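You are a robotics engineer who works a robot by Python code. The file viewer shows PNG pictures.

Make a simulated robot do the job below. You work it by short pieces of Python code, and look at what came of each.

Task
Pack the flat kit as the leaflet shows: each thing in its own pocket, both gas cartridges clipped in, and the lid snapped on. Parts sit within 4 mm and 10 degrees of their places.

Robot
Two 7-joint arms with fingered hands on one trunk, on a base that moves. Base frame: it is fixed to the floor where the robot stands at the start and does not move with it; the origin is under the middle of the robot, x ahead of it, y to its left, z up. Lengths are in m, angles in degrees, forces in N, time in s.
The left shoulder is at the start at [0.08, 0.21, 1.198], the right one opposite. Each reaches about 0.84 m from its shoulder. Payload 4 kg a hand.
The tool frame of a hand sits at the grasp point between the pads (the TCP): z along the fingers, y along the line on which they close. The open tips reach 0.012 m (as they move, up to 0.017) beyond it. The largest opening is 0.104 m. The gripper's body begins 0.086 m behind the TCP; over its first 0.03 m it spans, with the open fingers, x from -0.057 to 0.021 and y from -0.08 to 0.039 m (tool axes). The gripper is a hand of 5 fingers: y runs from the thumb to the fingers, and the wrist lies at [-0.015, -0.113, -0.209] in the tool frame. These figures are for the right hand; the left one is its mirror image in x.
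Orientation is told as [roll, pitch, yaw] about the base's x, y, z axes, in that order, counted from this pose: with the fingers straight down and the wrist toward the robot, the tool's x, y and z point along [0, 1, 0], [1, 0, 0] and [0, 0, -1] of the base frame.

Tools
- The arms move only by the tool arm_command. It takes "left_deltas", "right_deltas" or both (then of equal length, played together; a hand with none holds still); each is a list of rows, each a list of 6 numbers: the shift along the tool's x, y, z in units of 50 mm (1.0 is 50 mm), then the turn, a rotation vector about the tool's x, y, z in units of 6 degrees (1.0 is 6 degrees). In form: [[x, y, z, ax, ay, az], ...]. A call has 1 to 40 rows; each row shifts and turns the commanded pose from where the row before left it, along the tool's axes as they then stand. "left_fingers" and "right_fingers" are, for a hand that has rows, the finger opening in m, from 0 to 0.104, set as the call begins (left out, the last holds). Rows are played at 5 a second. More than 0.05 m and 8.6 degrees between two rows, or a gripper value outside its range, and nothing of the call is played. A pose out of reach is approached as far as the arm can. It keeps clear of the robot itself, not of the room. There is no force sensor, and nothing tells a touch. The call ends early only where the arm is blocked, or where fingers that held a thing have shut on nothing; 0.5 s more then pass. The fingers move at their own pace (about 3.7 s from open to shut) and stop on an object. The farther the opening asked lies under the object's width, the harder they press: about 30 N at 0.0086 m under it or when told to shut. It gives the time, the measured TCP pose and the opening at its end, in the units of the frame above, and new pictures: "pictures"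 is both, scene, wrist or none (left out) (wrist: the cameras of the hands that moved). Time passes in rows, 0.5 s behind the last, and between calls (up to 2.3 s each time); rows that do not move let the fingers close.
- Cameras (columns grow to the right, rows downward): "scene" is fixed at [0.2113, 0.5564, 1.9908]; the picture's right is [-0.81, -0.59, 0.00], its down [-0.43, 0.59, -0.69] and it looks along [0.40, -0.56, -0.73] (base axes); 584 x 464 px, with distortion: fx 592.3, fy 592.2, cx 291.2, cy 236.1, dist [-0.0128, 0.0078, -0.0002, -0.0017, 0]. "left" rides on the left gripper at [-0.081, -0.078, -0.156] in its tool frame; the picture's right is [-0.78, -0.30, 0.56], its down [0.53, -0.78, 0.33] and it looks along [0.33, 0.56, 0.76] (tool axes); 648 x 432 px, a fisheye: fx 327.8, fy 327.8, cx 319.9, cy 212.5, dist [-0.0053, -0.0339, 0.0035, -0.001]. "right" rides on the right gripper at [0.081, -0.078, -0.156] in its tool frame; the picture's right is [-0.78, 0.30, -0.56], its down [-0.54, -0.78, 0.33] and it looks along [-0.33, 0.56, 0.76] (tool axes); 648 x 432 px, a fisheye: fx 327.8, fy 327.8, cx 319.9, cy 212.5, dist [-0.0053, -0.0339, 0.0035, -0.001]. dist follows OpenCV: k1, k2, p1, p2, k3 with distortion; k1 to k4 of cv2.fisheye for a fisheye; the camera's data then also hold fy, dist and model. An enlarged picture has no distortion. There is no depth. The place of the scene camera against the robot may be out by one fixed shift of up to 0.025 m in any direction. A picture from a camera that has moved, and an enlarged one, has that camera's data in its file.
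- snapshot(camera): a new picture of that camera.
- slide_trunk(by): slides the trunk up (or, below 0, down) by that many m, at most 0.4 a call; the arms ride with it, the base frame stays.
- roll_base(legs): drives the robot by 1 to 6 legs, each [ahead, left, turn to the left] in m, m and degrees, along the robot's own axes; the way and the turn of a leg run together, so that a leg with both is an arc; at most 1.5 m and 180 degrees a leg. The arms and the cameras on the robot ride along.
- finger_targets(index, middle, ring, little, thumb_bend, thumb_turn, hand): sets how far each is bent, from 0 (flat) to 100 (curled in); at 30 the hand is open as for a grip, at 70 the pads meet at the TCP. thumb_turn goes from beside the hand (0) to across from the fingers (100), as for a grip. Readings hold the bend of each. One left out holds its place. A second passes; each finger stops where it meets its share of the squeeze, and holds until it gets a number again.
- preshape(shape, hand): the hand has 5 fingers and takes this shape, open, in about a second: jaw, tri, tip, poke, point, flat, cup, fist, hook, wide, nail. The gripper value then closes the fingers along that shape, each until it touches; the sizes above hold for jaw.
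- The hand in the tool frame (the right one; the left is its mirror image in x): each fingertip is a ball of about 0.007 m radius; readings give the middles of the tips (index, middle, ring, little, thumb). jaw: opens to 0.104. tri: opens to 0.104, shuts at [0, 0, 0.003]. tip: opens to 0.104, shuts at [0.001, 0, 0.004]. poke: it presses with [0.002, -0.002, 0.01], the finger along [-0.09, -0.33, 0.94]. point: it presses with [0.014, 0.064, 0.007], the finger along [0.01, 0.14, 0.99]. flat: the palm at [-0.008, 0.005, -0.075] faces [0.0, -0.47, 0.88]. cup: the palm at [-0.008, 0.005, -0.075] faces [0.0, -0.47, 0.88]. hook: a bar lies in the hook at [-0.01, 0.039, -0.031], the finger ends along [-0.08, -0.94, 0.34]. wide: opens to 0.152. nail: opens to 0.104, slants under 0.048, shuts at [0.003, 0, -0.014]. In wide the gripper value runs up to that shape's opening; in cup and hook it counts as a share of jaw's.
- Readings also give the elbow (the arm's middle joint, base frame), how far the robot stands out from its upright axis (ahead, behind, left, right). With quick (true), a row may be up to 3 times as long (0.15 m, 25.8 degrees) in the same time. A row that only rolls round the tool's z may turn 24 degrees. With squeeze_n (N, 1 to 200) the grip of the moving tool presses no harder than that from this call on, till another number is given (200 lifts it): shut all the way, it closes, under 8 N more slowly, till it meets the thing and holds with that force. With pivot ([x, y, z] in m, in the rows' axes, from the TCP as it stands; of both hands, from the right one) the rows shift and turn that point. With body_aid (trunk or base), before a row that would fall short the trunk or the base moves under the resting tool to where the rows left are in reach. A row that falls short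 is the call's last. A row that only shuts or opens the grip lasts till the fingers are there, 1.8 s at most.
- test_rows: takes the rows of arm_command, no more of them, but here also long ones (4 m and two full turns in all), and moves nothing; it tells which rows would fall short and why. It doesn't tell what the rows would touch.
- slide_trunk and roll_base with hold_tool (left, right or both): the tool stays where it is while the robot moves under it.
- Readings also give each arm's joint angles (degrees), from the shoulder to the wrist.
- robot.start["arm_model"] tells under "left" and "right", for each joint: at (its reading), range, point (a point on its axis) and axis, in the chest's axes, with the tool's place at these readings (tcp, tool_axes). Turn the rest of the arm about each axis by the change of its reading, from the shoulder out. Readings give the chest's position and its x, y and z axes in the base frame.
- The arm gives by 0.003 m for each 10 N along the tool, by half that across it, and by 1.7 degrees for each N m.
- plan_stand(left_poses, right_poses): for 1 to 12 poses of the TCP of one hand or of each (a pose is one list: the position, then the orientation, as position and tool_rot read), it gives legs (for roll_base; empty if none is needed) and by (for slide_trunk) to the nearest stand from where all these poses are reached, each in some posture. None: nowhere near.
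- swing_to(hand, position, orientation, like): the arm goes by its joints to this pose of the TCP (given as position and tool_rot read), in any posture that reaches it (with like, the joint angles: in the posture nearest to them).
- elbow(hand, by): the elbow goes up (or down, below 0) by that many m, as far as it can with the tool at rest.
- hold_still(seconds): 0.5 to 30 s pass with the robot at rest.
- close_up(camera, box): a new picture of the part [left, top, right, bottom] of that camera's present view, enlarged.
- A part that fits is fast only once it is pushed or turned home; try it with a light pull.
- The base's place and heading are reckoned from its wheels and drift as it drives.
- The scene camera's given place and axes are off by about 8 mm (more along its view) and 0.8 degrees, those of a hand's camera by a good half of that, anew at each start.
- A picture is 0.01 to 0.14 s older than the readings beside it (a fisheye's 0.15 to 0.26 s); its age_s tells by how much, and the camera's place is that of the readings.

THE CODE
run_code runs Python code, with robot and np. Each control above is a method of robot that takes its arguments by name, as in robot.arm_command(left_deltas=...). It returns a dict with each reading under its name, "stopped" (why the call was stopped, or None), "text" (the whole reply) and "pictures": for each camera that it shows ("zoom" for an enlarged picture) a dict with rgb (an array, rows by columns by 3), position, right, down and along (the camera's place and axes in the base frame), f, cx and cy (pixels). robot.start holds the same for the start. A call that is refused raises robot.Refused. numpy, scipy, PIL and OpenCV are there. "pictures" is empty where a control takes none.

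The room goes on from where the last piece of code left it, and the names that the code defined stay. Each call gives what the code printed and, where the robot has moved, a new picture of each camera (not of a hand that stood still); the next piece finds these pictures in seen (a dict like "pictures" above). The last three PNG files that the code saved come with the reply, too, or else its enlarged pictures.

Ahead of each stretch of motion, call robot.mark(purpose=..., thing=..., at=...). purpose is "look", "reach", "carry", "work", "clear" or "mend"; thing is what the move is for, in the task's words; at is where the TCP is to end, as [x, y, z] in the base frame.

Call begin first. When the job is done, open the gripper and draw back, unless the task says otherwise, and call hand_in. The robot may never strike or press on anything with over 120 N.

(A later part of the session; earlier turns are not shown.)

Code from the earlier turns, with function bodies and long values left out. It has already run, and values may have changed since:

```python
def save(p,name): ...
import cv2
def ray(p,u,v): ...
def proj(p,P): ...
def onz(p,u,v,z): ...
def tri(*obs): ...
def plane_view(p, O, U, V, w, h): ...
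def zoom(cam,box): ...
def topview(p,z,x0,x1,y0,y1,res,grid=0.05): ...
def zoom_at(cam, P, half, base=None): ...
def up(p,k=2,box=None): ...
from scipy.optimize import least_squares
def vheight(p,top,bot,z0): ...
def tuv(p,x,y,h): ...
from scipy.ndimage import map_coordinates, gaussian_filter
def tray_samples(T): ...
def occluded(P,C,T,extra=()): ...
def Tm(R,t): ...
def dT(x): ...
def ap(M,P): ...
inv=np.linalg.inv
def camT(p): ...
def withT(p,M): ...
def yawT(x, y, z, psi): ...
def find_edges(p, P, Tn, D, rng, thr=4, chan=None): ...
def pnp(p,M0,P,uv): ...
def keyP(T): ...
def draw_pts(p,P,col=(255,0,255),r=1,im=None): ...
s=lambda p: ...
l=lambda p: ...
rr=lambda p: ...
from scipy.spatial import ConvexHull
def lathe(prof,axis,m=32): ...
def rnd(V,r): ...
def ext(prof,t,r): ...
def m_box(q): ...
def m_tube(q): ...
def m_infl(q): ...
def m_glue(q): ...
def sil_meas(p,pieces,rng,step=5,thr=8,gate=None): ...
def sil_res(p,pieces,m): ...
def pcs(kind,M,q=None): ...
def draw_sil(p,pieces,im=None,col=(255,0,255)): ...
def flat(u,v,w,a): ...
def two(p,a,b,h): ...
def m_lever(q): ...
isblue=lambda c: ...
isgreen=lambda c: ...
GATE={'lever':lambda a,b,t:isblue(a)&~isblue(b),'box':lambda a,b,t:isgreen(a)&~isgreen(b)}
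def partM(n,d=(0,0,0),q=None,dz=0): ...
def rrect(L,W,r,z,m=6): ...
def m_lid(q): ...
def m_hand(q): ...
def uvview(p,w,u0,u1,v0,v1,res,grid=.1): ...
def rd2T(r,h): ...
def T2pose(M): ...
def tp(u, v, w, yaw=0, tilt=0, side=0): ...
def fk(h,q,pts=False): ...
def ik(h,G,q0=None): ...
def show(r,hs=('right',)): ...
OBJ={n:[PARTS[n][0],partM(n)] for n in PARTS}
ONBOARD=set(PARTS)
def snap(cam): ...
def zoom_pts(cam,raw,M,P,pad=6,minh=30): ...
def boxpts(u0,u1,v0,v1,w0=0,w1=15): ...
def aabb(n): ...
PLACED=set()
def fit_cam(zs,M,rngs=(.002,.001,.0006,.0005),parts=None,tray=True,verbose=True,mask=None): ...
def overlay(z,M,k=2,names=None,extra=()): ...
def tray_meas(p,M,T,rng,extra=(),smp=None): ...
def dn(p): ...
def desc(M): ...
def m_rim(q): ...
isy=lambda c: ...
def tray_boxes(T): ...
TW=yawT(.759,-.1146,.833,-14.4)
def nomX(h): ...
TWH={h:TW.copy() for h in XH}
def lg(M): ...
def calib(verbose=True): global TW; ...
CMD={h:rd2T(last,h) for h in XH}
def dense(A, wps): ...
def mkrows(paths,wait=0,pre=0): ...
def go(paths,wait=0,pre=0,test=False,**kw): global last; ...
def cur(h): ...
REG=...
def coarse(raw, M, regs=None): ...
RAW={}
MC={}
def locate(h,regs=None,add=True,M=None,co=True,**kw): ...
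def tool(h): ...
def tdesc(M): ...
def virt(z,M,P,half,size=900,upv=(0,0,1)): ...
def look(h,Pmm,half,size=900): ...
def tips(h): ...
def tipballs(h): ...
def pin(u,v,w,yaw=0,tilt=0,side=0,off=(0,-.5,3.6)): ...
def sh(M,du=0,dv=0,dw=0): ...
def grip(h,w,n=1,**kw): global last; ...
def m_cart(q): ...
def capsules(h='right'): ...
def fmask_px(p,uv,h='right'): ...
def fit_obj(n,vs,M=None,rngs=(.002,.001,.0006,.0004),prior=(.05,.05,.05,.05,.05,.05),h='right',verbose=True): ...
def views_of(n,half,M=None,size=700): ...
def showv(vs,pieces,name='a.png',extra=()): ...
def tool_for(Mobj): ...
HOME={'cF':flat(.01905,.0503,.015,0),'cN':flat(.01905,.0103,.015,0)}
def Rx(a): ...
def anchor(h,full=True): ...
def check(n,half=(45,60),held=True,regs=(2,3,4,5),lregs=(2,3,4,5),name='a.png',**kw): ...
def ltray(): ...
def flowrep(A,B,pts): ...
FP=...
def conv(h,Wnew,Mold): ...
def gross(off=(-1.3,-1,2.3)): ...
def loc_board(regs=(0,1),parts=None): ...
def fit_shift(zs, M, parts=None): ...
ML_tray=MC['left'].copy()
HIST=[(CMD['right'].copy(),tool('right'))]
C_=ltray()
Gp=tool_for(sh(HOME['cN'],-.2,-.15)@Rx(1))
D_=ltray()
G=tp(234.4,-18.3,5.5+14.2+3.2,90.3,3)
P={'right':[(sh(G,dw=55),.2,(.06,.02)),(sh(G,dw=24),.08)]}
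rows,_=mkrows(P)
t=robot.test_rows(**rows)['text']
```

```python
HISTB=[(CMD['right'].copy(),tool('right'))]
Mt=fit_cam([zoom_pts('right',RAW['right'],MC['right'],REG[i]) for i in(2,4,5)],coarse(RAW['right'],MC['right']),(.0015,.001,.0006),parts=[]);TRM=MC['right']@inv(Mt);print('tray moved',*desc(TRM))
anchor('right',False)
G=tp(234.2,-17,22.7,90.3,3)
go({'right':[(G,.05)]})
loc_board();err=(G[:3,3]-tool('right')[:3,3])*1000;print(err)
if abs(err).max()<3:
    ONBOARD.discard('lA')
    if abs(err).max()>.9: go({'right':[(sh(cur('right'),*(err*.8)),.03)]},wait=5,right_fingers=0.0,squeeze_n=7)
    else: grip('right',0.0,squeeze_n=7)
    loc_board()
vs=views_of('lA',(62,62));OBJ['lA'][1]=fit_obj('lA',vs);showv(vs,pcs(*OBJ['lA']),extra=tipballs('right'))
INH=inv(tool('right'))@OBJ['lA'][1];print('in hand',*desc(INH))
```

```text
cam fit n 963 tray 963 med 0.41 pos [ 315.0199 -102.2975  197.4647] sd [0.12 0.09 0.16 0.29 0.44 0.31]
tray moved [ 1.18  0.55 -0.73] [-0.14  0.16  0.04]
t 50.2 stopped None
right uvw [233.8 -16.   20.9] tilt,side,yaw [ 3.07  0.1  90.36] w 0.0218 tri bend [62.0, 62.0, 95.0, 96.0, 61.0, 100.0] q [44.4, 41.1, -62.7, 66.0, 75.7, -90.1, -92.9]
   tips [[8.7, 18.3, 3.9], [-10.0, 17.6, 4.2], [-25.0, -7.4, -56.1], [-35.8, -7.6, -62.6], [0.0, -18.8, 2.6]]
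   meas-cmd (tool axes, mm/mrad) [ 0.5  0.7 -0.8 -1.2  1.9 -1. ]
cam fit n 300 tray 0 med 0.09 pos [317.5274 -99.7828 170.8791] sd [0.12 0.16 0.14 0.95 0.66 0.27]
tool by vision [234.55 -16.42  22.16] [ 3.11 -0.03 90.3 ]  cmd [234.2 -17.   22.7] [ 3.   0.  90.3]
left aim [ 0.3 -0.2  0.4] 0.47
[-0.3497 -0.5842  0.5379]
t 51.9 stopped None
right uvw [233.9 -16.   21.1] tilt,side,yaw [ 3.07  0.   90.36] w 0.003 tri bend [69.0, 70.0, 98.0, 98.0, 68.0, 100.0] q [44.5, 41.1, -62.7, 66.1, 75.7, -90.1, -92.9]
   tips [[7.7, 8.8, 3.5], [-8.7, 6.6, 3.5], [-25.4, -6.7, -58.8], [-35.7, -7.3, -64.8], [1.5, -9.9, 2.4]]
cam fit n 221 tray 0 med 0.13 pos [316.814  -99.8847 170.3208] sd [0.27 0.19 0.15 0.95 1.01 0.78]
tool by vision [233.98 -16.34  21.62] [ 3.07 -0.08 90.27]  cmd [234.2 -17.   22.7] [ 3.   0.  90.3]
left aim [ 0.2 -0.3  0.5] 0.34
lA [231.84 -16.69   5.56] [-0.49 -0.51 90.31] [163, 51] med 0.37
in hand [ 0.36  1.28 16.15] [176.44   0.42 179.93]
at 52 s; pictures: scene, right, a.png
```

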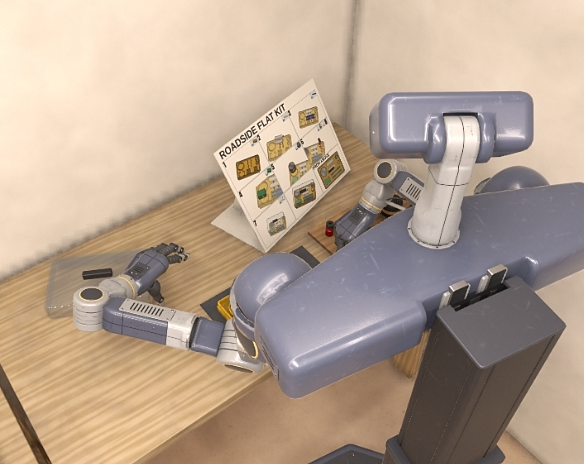

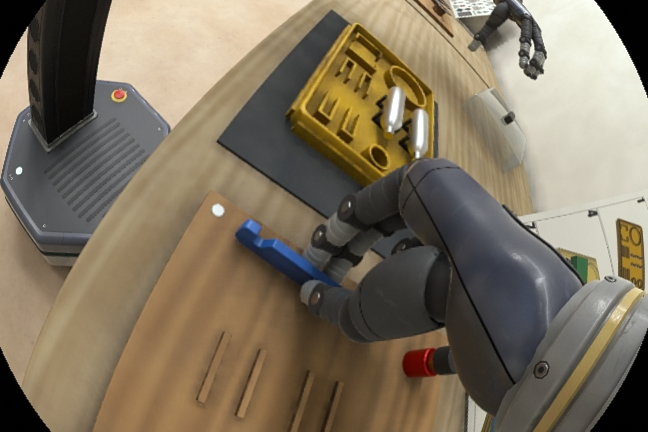

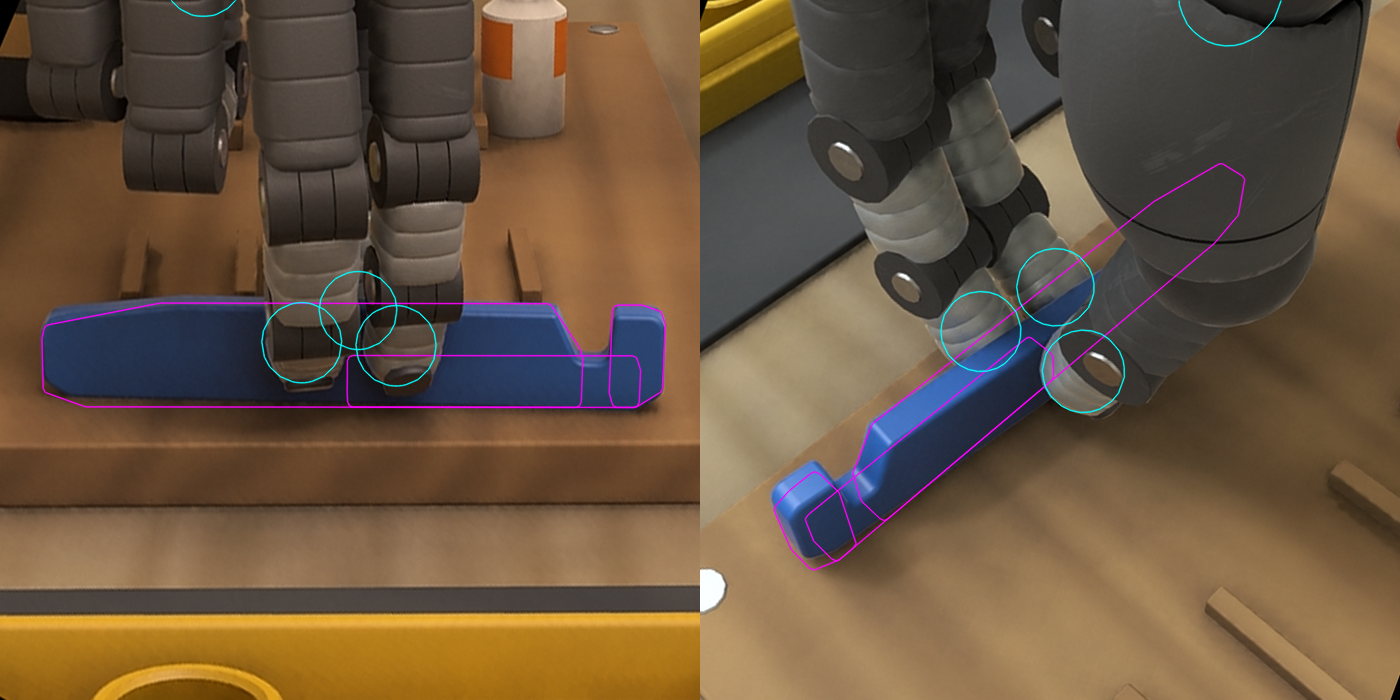

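```python
def cscore(kind,rgb):
    c=cv2.GaussianBlur(rgb.astype(np.float32),(0,0),.8);R_,G_,B_=c[...,0],c[...,1],c[...,2]
    return (B_-R_-22 if kind=='lever' else G_-R_-14)
def seg_meas(p,kind,pieces,rng,step=4):
    uv=[proj(p,V) for V in pieces];hs=[ConvexHull(q) for q in uv];A=[];N=[];I=[]
    for k,(q,h) in enumerate(zip(uv,hs)):
        pts=q[h.vertices];nx=np.roll(pts,-1,0);L=np.linalg.norm(nx-pts,axis=1);c=np.concatenate([[0],np.cumsum(L)])
        s_=np.arange(0,c[-1],step);j=np.searchsorted(c,s_,'right')-1;d=(nx-pts)[j]/L[j][:,None];a=pts[j]+d*(s_-c[j])[:,None];n=np.stack([d[:,1],-d[:,0]],1)
        ok=np.ones(len(a),bool)
        for k2,h2 in enumerate(hs):
            if k2!=k:ok&=((a+n*.3)@h2.equations[:,:2].T+h2.equations[:,2]).max(1)>0
        if kind=='lever' and k==1:ok[:]=False
        A.append(a[ok]);N.append(n[ok]);I.append(np.full(ok.sum(),k))
    a,n,I=map(np.concatenate,(A,N,I));sc=p['f']/abs((pieces[0].mean(0)-p['position'])@p['along']);R=max(3,rng*sc);s_=np.arange(-R,R,.25)
    Q=a[:,None]+n[:,None]*s_[None,:,None];C=map_coordinates(cscore(kind,p['rgb']),[Q[...,1],Q[...,0]],order=1,mode='nearest')
    X=(C[:,:-1]>0)&(C[:,1:]<=0);cost=np.where(X,abs(s_[:-1]),1e9);k=cost.argmin(1);ok=cost.min(1)<1e8;tg=a+n*(s_[k]+.125)[:,None]
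    H,W=p['rgb'].shape[:2];b=np.clip(np.round(tg+n*5).astype(int),0,[W-1,H-1]);c=p['rgb'][b[:,1],b[:,0]].astype(float)
    ok&=(c[:,0]>c[:,2]*1.35)&(c[:,0]>25)
    return I[ok],tg[ok],n[ok],np.ones(ok.sum())
def fit_seg(n,vs,M=None,rngs=(.007,.004,.002,.001),prior=.1):
    kind=OBJ[n][0];M=OBJ[n][1] if M is None else M;M0=M.copy();sc=np.array([1000]*3+[57.3]*3)
    for rng in rngs:
        ms=[]
        for p in vs:
            m=seg_meas(p,kind,pcs(kind,M),rng);k=~fmask_px(p,m[1]);ms.append(tuple(a[k] for a in m))
        r=least_squares(lambda x:np.concatenate([sil_res(p,pcs(kind,M@dT(x/sc)),m) for p,m in zip(vs,ms)]+[lg(inv(M0)@M@dT(x/sc))*sc*prior]),np.zeros(6),loss='soft_l1',f_scale=1,max_nfev=40);M=M@dT(r.x/sc)
    print('seg',n,*desc(M),[len(m[0]) for m in ms],'med',np.median(abs(r.fun)).round(2),'sd',np.sqrt(np.diag(inv(r.jac.T@r.jac))).round(2));return M
_fit_obj=fit_obj
def fit_obj(n,vs,M=None,**kw):
    if OBJ[n][0] in('lever','box'):
        M=fit_seg(n,vs,M);kw['rngs']=(.0006,.0004)
    return _fit_obj(n,vs,M,**kw)
OBJ['lA'][1]=fit_obj('lA',vs);showv(vs,pcs(*OBJ['lA']))
INH=inv(tool('right'))@OBJ['lA'][1];print('in hand',*desc(INH))
HOME.update(lA=flat(.03495,-.0527,0,0),lB=flat(.03495,-.02675,0,0),box=flat(-.074,-.04115,0,0),tube=flat(-.0737,.0293,0,0),infl=flat(.0937,.0492,0,0),glue=flat(.0937,.0082,0,0))
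print(tdesc(tool_for(HOME['lA'])))
```

```text
seg lA [232.68 -16.56   5.68] [ 4.67  0.42 86.5 ] [223, 121] med 1.46 sd [0.03 0.07 0.03 0.47 0.04 0.07]
lA [234.39 -16.56   5.03] [-0.14  0.87 85.27] [147, 92] med 0.29
in hand [ 0.24 -1.3  16.55] [ 176.79   -0.68 -174.96]
(array([ 34.88, -52.32,  16.6 ]), array([ 3.14, -0.96,  4.99]))
at 52 s; pictures: a.png
```

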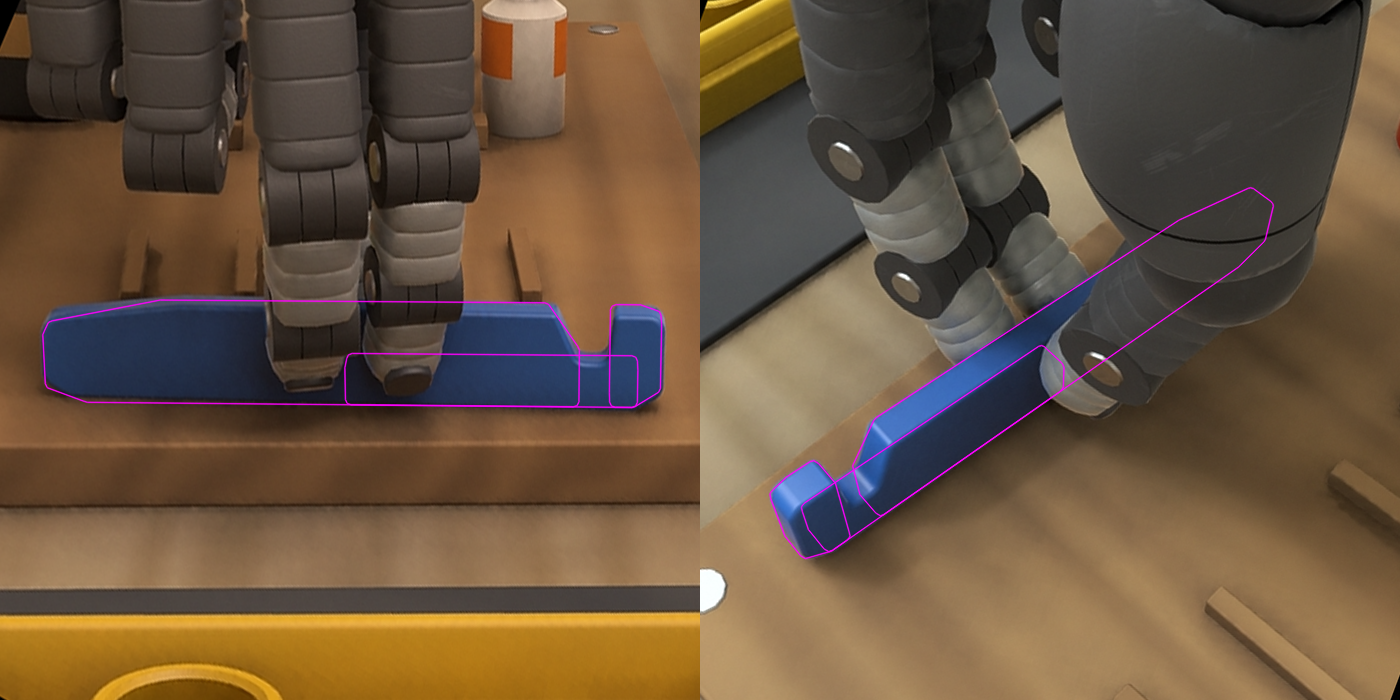

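```python
INH=inv(tool('right'))@flat(.2346,-.0165,.0055,85.3)
def tray_anchor(k=3):
    d=np.mean([(inv(TW)@C)[:3,3]-T[:3,3] for C,T in HIST[-k:]],0);return TW@Tm(np.eye(3),d)
print([(((inv(TW)@C)[:3,3]-T[:3,3])*1000).round(1) for C,T in HIST+HISTB])
TWH['right']=tray_anchor(2);c0=cur('right');Gp=tool_for(HOME['lA'])
robot.mark(purpose='carry',thing='tyre lever',at=ap(TW,Gp[:3,3]).tolist())
go({'right':[(sh(c0,dw=55),.07,(.035,.06)),(sh(Gp,dw=60),.2,(.08,.025)),(sh(Gp,dw=15),.07)]},wait=1)
MC['left']=ML_tray.copy();vs=check('lA',half=(50,65));HIST.append((CMD['right'].copy(),tool('right')))
```

```text
[array([-1.2,  3.8, -5.8]), array([-0.3,  3.2, -4. ]), array([-0.7,  2.2, -2.6]), array([-0.2,  2.9, -2.9]), array([ 0.3,  1.4, -2.6])]
t 56.8 stopped None
right uvw [ 34.3 -51.   30.4] tilt,side,yaw [3.19 0.26 4.96] w 0.0023 tri bend [69.0, 70.0, 100.0, 100.0, 68.0, 100.0] q [46.9, -18.8, -74.0, 104.9, -22.8, -59.4, 7.3]
   tips [[9.2, 8.0, 3.6], [-9.4, 5.9, 3.4], [-25.5, -4.0, -65.8], [-37.6, -5.3, -71.8], [-0.3, -10.4, 3.6]]
   meas-cmd (tool axes, mm/mrad) [ 0.4 -1.4 -2.1 -2.1  5.8  0.4]
tool by vision [ 32.69 -51.32  31.46] [3.04 0.26 5.19]  cmd [ 35.06 -52.07  31.12] [ 3.07 -0.08  4.97]
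seg lA [ 33.91 -52.57  16.91] [-2.11 -2.32 -1.33] [103, 128] med 0.88 sd [0.05 0.13 0.09 0.53 0.12 0.03]
lA [ 33.72 -52.51  16.21] [-0.66 -1.56 -1.66] [42, 121] med 0.47
slip in hand (obj axes mm,deg) [ 1.23 -0.56  0.87] [-0.58 -1.89 -1.88]
at 57 s; pictures: scene, right, a.png
```

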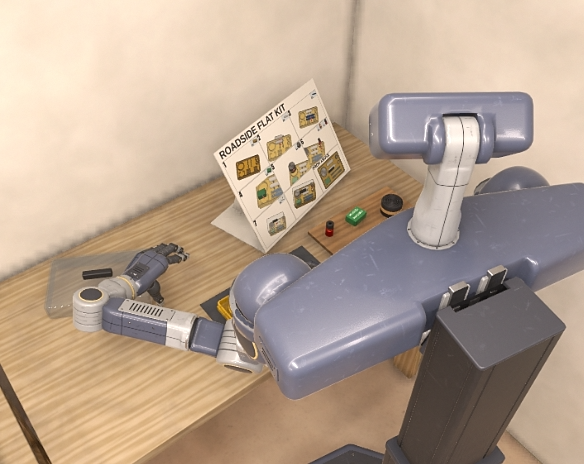

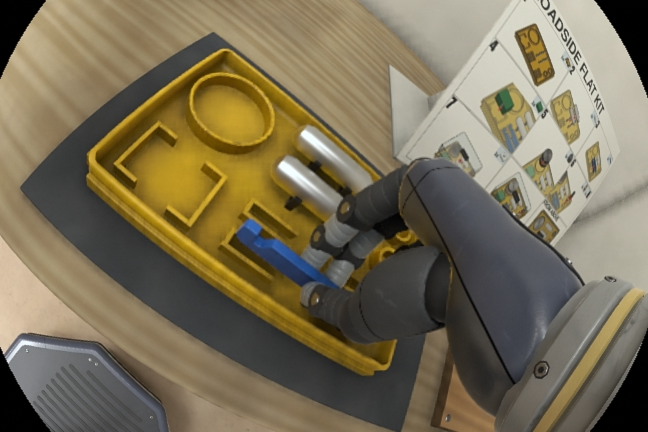

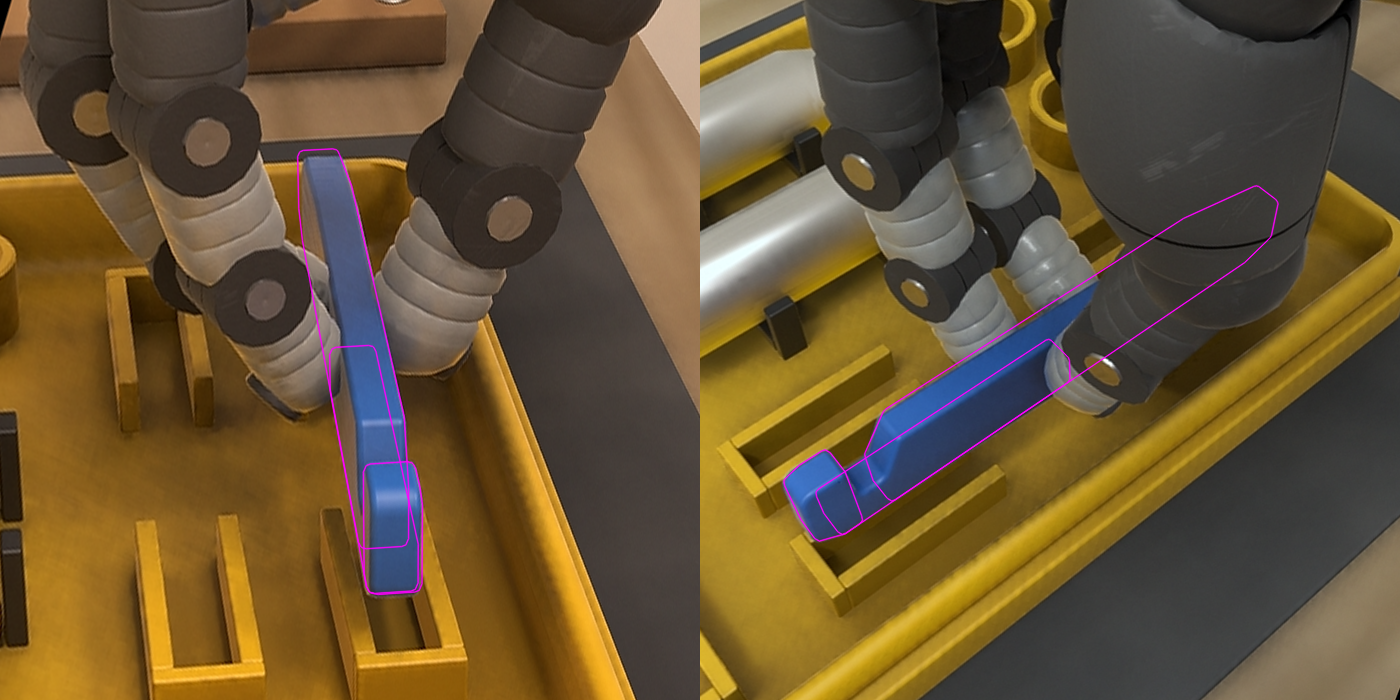

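```python
def fit_obj(n,vs,M=None,seg=True,**kw):
    k=OBJ[n][0]
    if k in('lever','box'):
        if seg:M=fit_seg(n,vs,M)
        g=GATE.pop(k);kw['rngs']=(.0012,.0008,.0005)
        try:return _fit_obj(n,vs,M,**kw)
        finally:GATE[k]=g
    return _fit_obj(n,vs,M,**kw)
OBJ['lA'][1]=fit_obj('lA',vs,seg=False);showv(vs,pcs(*OBJ['lA']),'b.png')
def aim(n,dw,v=.02,gain=1.,**kw):
    global INH,Gp
    INH=inv(tool('right'))@OBJ[n][1];anchor('right');Gp=tool_for(HOME[n]);c=cur('right')
    Gp[:2,3]=c[:2,3]+gain*(Gp[:2,3]-c[:2,3]);h0=(c[2,3]-Gp[2,3])*1000
    go({'right':[(sh(Gp,dw=h0-(h0-dw)*.25),v,.001),(sh(Gp,dw=dw),v)]},**kw)
aim('lA',10.5)
vs=check('lA',half=(50,65),seg=False)
```

```text
lA [ 33.35 -52.59  15.39] [ 0.18 -0.91 -2.08] [166, 160] med 0.31
t 58.2 stopped None
right uvw [ 35.6 -51.2  25.7] tilt,side,yaw [3.19 1.05 7.21] w 0.0023 tri bend [69.0, 70.0, 100.0, 100.0, 68.0, 100.0] q [44.9, -17.8, -70.7, 104.5, -18.6, -58.0, 4.1]
   tips [[9.2, 8.0, 3.6], [-9.4, 5.9, 3.4], [-25.5, -4.0, -65.8], [-37.6, -5.3, -71.8], [-0.3, -10.4, 3.6]]
   meas-cmd (tool axes, mm/mrad) [ 1.1 -1.4 -2.2 -3.3  3.6 -2.7]
tool by vision [ 35.46 -50.98  26.47] [3.13 1.04 7.17]  cmd [ 34.5  -51.4   26.57] [2.97 1.18 7.26]
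lA [ 35.75 -52.22  10.07] [ 0.45  0.59 -0.15] [155, 160] med 0.33
slip in hand (obj axes mm,deg) [-0.19  0.01 -0.32] [ 0.28  0.71 -0.07]
at 58 s; pictures: scene, right, b.png, a.png
```

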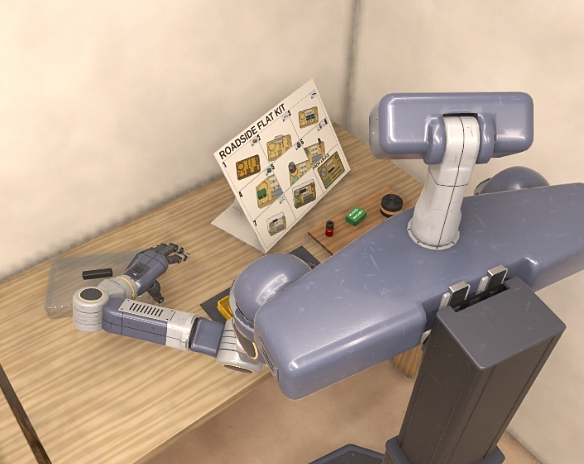

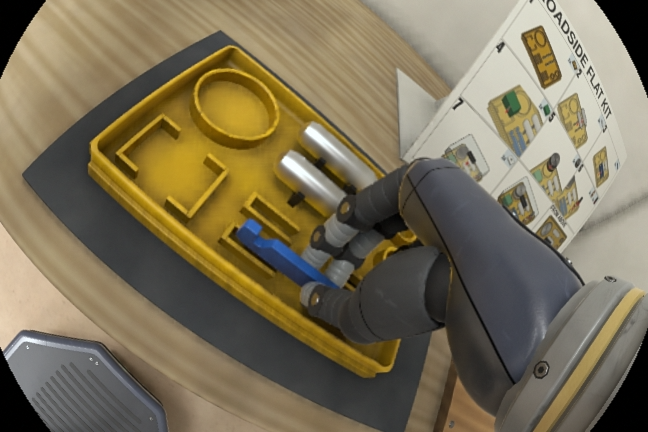

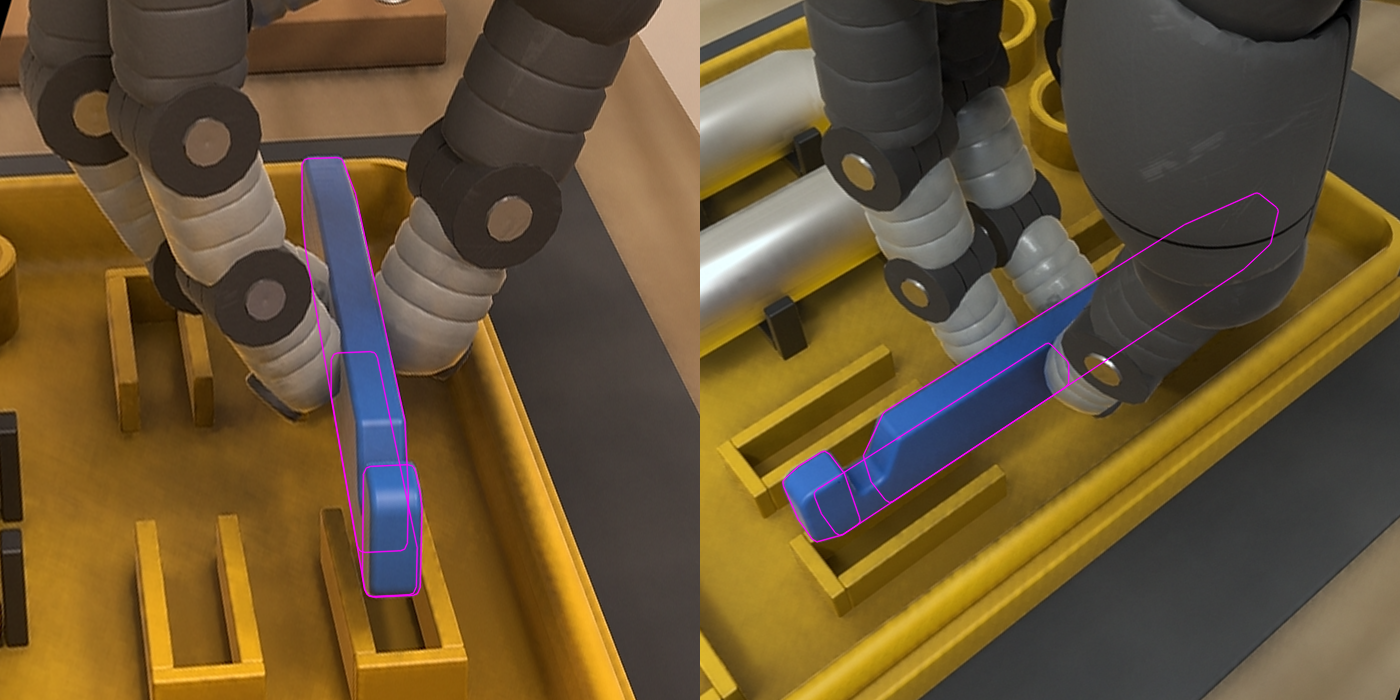

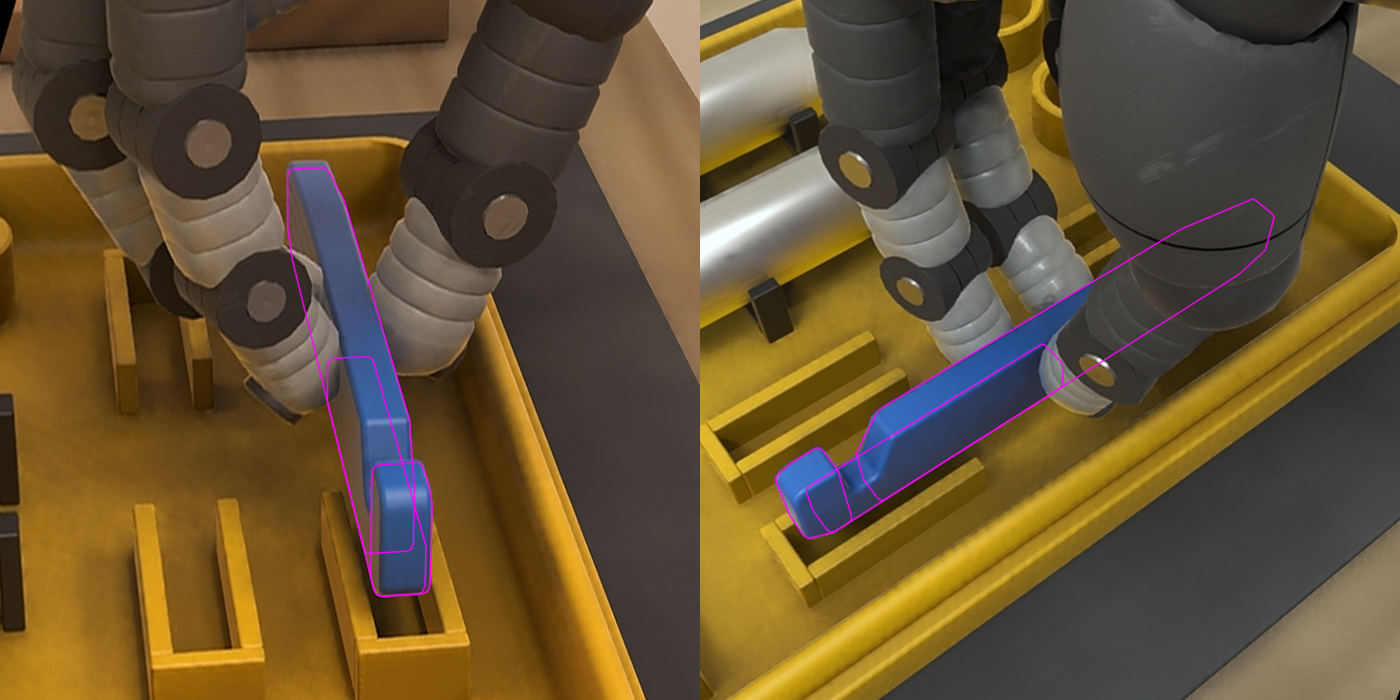

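```python
HIST.append((CMD['right'].copy(),tool('right')))
OBJ['lA'][1]=tool('right')@INH
aim('lA',2.0,v=.012,gain=.75)
vs=check('lA',half=(50,65),seg=False)
```

```text
t 59.5 stopped None
right uvw [ 33.8 -51.1  18.3] tilt,side,yaw [3.19 1.05 7.21] w 0.0023 tri bend [69.0, 70.0, 100.0, 100.0, 68.0, 100.0] q [44.3, -18.1, -69.8, 103.3, -18.8, -56.5, 4.3]
   tips [[9.2, 8.0, 3.6], [-9.4, 5.9, 3.4], [-25.5, -4.0, -65.8], [-37.6, -5.3, -71.8], [-0.3, -10.4, 3.6]]
   meas-cmd (tool axes, mm/mrad) [ 2.1 -0.8 -3.2 -6.   1.1 -1.4]
tool by vision [ 33.96 -51.07  18.28] [3.05 0.95 7.15]  cmd [ 34.74 -51.3   18.07] [2.97 1.18 7.26]
lA [ 34.06 -53.07   1.05] [-1.67  1.67 -0.5 ] [134, 128] med 0.6
slip in hand (obj axes mm,deg) [-0.41 -0.73 -1.15] [-1.78  1.89 -0.39]
at 59 s; pictures: scene, right, a.png
```

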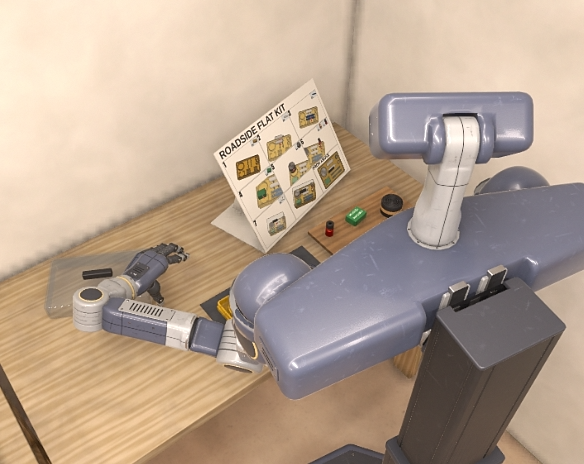

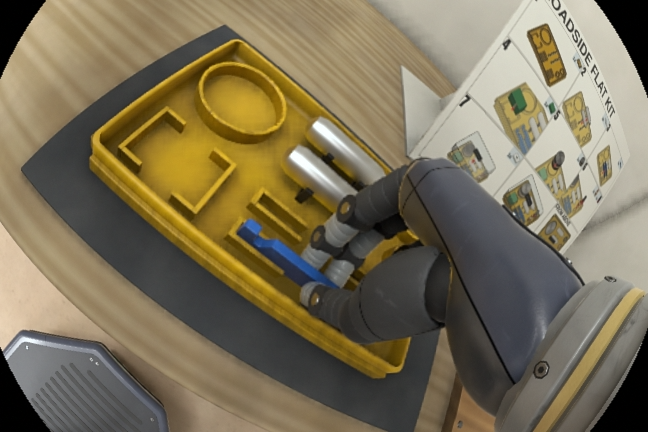

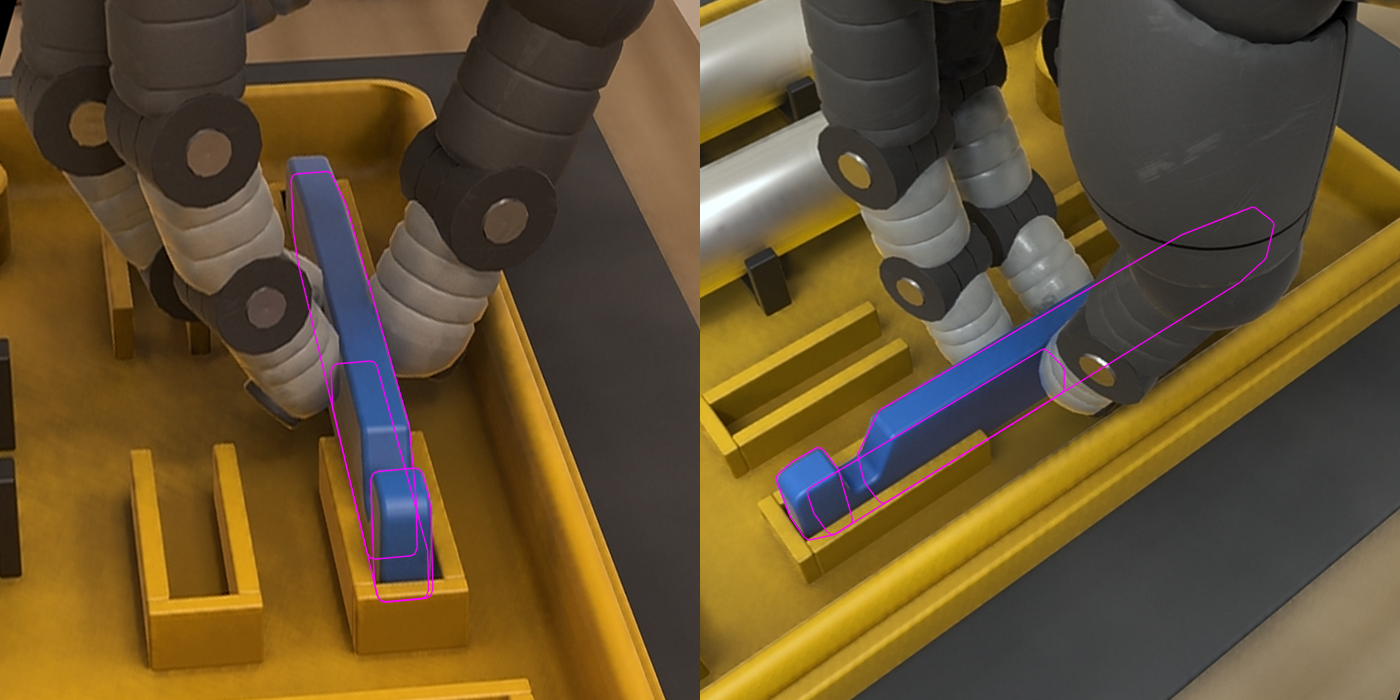

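```python
HIST.append((CMD['right'].copy(),tool('right')))
anchor('right');c0=cur('right')
robot.mark(purpose='clear',thing='tyre lever',at=(CMD['right'][:3,3]+[0,0,.05]).tolist())
go({'right':[(sh(c0,0,.8,4),.01,.001),(sh(c0,0,.8,16),.04,.005),(sh(c0,25,3,55),.12)]},right_fingers=0.013)
PLACED.add('lA');OBJ['lA'][1]=HOME['lA'].copy()
def refit_left():
    zs=[zoom_pts('left',RAW['left'],MC['left'],REG[i]) for i in(2,3,4,5)];MC['left']=fit_cam(zs,coarse(snap('left'),MC['left']),(.001,.0005),parts=[],verbose=False)
refit_left();ML_tray=MC['left'].copy()
v=look('left',[35,-30,8],60);save(draw_sil(v,pcs(*OBJ['lA'])),'b.png')
TWH['right']=gross((0,-1.8,2.3))
G=tp(425.5,-17.3,22.4,4,3)
robot.mark(purpose='reach',thing='second tyre lever',at=ap(TW,G[:3,3]).tolist())
last=robot.preshape(shape='tip',hand='right')
go({'right':[(sh(G,-60,0,72),.18,(.1,.03)),(sh(G,dw=70),.12,(.03,.015)),(sh(G,dw=45),.06)]},right_fingers=0.019,wait=1)
loc_board()
vs=[look('left',[425,-10,45],70,700),look('right',[425,-18,30],75,700)];showv(vs,pcs(*OBJ['lB']),extra=tipballs('right'))
```

```text
t 61.3 stopped None
right uvw [ 61.6 -47.4  74.3] tilt,side,yaw [3.19 0.85 7.3 ] w 0.0123 tri bend [65.0, 66.0, 96.0, 97.0, 66.0, 100.0] q [50.6, -12.9, -76.7, 113.0, -13.9, -69.4, 2.6]
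   tips [[9.0, 13.1, 4.5], [-9.4, 13.3, 4.5], [-24.7, -6.9, -56.6], [-36.3, -9.0, -63.2], [0.2, -14.5, 2.6]]
   meas-cmd (tool axes, mm/mrad) [-0.7 -0.6 -4.3 -6.  -2.3 -3.1]
t 66.4 stopped None
right uvw [424.5 -18.4  65.8] tilt,side,yaw [3.09 0.46 3.97] w 0.0176 tip bend [62.0, 93.0, 95.0, 96.0, 63.0, 100.0] q [67.4, 25.0, -45.3, 88.2, 41.6, -72.9, -36.0]
   tips [[-0.3, 15.9, 4.1], [-9.2, -4.4, -47.2], [-25.6, -7.0, -55.7], [-35.9, -8.7, -61.0], [0.0, -17.9, 2.2]]
   meas-cmd (tool axes, mm/mrad) [ 1.2 -2.8 -0.8 -1.6  8.   0.9]
cam fit n 330 tray 0 med 0.04 pos [ 348.3511 -104.6271  216.7029] sd [0.29 0.46 0.19 1.75 1.21 0.57]
tool by vision [425.34 -16.75  67.36] [3.01 0.3  4.01]  cmd [425.5 -17.3  67.4] [3. 0. 4.]
left aim [ 0.5 -0.5  0.8] 0.36
at 66 s; pictures: scene, right, b.png, a.png
```

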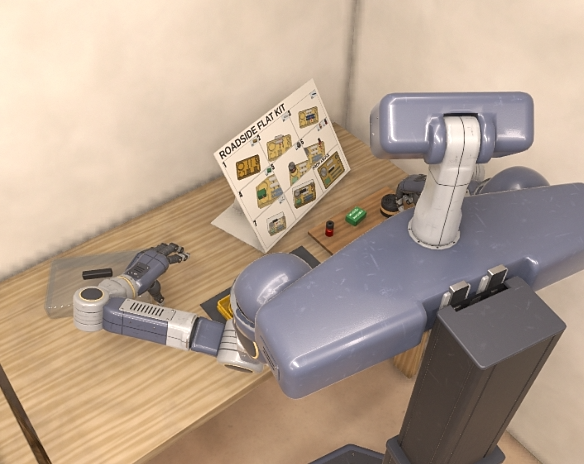

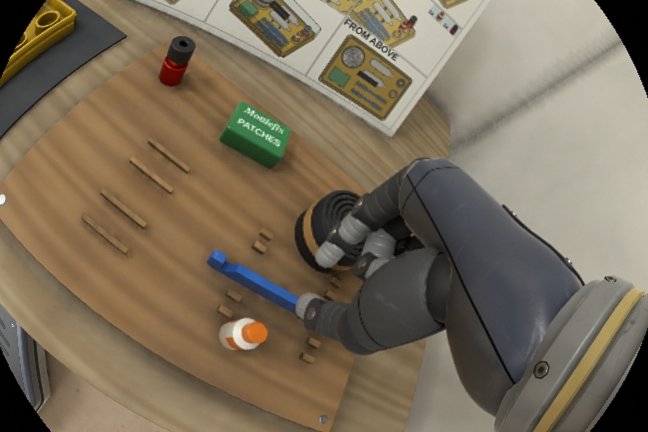

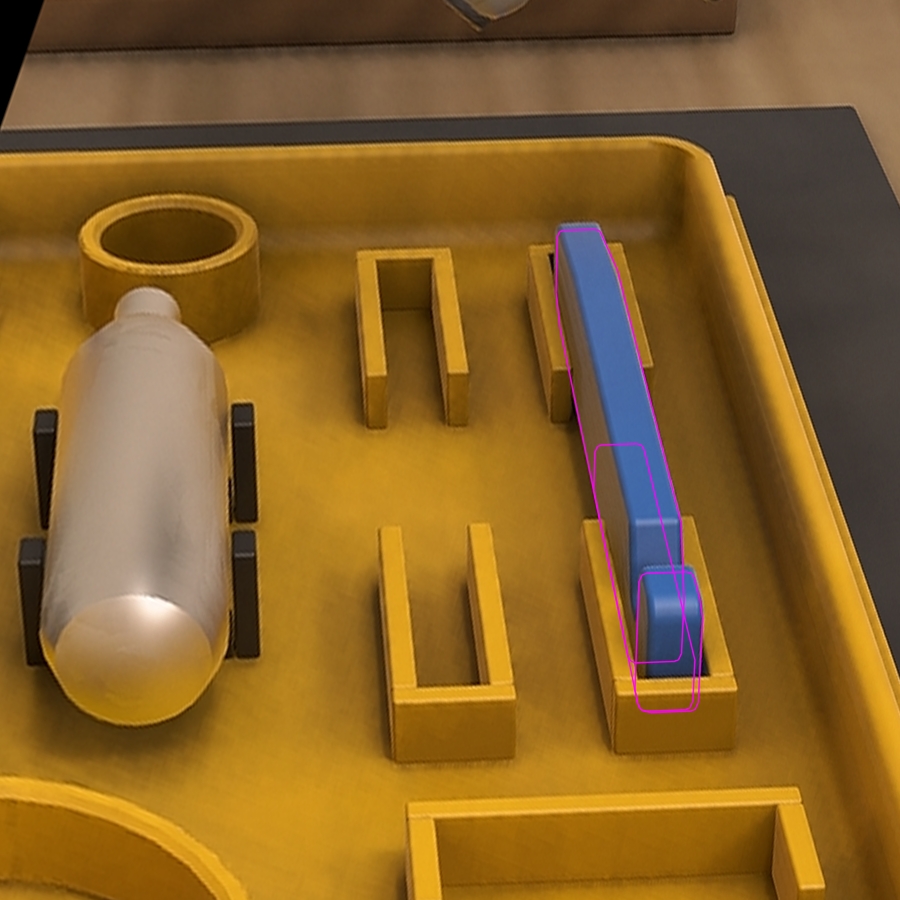

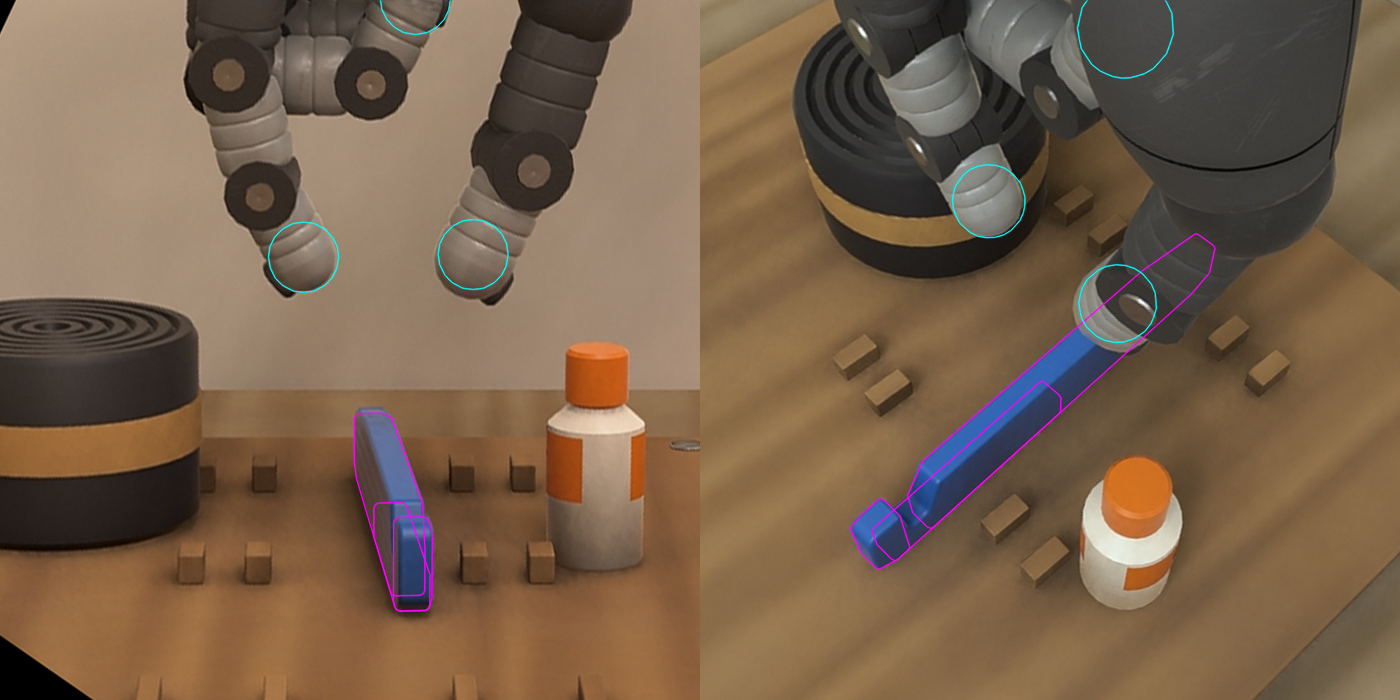

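```python
HISTB.append((CMD['right'].copy(),tool('right')))
anchor('right',False)
G=tp(425.5,-17.9,22.8,4,5.5)
go({'right':[(sh(G,dw=25),.06,.008),(G,.045)]})
loc_board();err=(G[:3,3]-tool('right')[:3,3])*1000;print(err)
if abs(err).max()<3:
    ONBOARD.discard('lB')
    if abs(err[1:]).max()>1.1: go({'right':[(sh(cur('right'),*(err*.8)),.03)]},wait=5,right_fingers=0.0,squeeze_n=7)
    else: grip('right',0.0,squeeze_n=7)
    loc_board()
vs=views_of('lB',(62,70));OBJ['lB'][1]=fit_obj('lB',vs);showv(vs,pcs(*OBJ['lB']),extra=pcs(*OBJ['glue'])+pcs(*OBJ['tube']))
INH=inv(tool('right'))@OBJ['lB'][1];print('in hand',*desc(INH));print(tdesc(tool_for(HOME['lB'])))
```

```text
t 68.0 stopped None
right uvw [426.  -19.4  21.7] tilt,side,yaw [5.39 0.06 4.15] w 0.0176 tip bend [62.0, 93.0, 95.0, 96.0, 63.0, 100.0] q [68.7, 20.1, -44.9, 82.9, 42.6, -65.3, -44.4]
   tips [[-0.3, 15.9, 4.1], [-9.2, -4.4, -47.2], [-25.6, -7.0, -55.7], [-35.9, -8.7, -61.0], [0.0, -17.9, 2.2]]
   meas-cmd (tool axes, mm/mrad) [-0.2 -2.6 -1.4  1.9  1.3 -2.6]
cam fit n 331 tray 0 med 0.14 pos [ 348.2404 -111.5286  168.0816] sd [0.21 0.26 0.17 1.19 1.05 0.48]
tool by vision [425.51 -17.27  22.84] [ 5.44 -0.02  4.08]  cmd [425.5 -17.9  22.8] [5.5 0.  4. ]
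left aim [ 0.2 -0.2  0.4] 0.45
[-0.0128 -0.6349 -0.0389]
t 69.5 stopped None
right uvw [426.1 -19.4  21.8] tilt,side,yaw [5.39 0.06 4.15] w 0.0019 tip bend [69.0, 96.0, 98.0, 99.0, 70.0, 100.0] q [68.7, 20.1, -44.9, 82.9, 42.6, -65.3, -44.4]
   tips [[2.8, 7.9, 4.0], [-9.5, -3.1, -51.7], [-25.2, -7.4, -60.0], [-35.9, -6.6, -65.9], [0.1, -8.3, 3.1]]
cam fit n 241 tray 0 med 0.2 pos [ 347.8151 -111.4219  167.6808] sd [0.2  0.36 0.22 1.63 1.02 0.5 ]
tool by vision [425.25 -17.22  22.48] [ 5.42 -0.08  4.06]  cmd [425.5 -17.9  22.8] [5.5 0.  4. ]
left aim [ 0.3 -0.2  0.5] 0.4
seg lB [424.91 -16.9    7.67] [ 3.75 -1.22  8.12] [22, 113] med 0.79 sd [0.07 0.23 0.4  0.37 0.42 0.23]
lB [424.64 -16.47   6.51] [ 2.16 -0.34  8.99] [81, 168] med 0.24
in hand [ 0.58 -0.72 15.98] [176.76  -0.21 175.07]
(array([ 35.53, -26.98,  15.99]), array([ 3.25,  0.07, -4.93]))
at 70 s; pictures: scene, right, a.png
```

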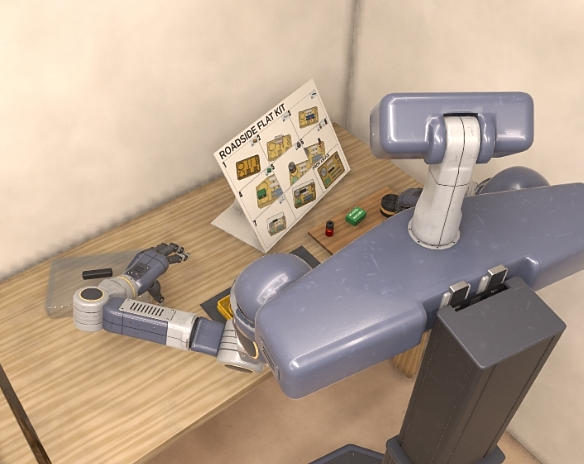

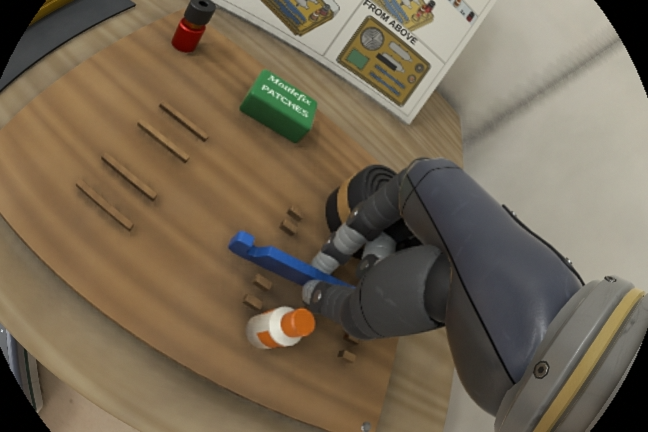

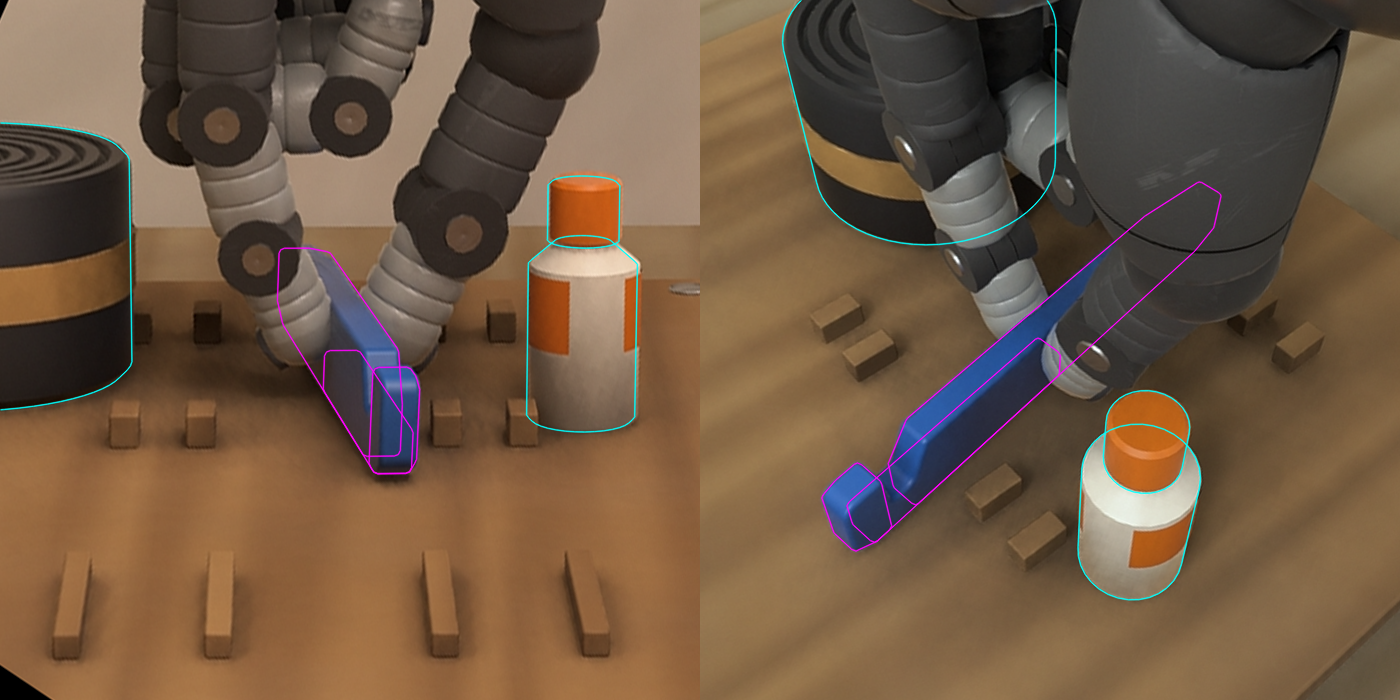

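```python
M0=OBJ['lB'][1].copy();vs=views_of('lB',(62,70));M1=fit_obj('lB',vs,seg=False);d=desc(inv(M0)@M1);print(d)
if abs(d[1][2])<1:
    TWH['right']=tray_anchor(3);c0=cur('right');Gp=tool_for(HOME['lB'])
    robot.mark(purpose='carry',thing='second tyre lever',at=ap(TW,Gp[:3,3]).tolist())
    go({'right':[(sh(c0,dw=68),.07,(.028,.06)),(sh(Gp,dw=62),.2,(.08,.025)),(sh(Gp,dw=16),.07)]},wait=1)
    MC['left']=ML_tray.copy();vs=check('lB',half=(50,65));HIST.append((CMD['right'].copy(),tool('right')))
```

```text
lB [424.6  -16.43   6.39] [ 1.69 -0.17  9.15] [87, 168] med 0.16
(array([-0.03,  0.05, -0.12]), array([-0.47,  0.18,  0.16]))
t 74.3 stopped None
right uvw [ 34.9 -25.4  31.8] tilt,side,yaw [ 3.2   0.39 -4.73] w 0.0028 tip bend [68.0, 100.0, 100.0, 100.0, 70.0, 100.0] q [26.4, 10.6, -78.1, 99.9, -18.3, -73.7, 47.8]
   tips [[2.8, 7.9, 4.0], [-7.7, -2.2, -59.2], [-26.1, -5.6, -65.2], [-36.5, -5.3, -70.0], [0.7, -7.5, 2.7]]
   meas-cmd (tool axes, mm/mrad) [ 2.2  0.1 -2.8  0.9  5.7 -3.1]
tool by vision [ 33.31 -26.15  33.03] [ 3.    0.4  -4.75]  cmd [ 35.53 -26.98  31.99] [ 3.25  0.07 -4.93]
seg lB [ 32.63 -25.36  18.99] [-2.58 -1.09 -1.  ] [156, 135] med 0.97 sd [0.05 0.04 0.07 0.16 0.09 0.03]
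lB [ 32.44 -25.71  18.61] [-2.29 -1.04 -1.7 ] [142, 160] med 0.61
slip in hand (obj axes mm,deg) [-0.2   0.26  1.56] [-2.06 -1.38 -1.89]
at 74 s; pictures: scene, right, a.png
```

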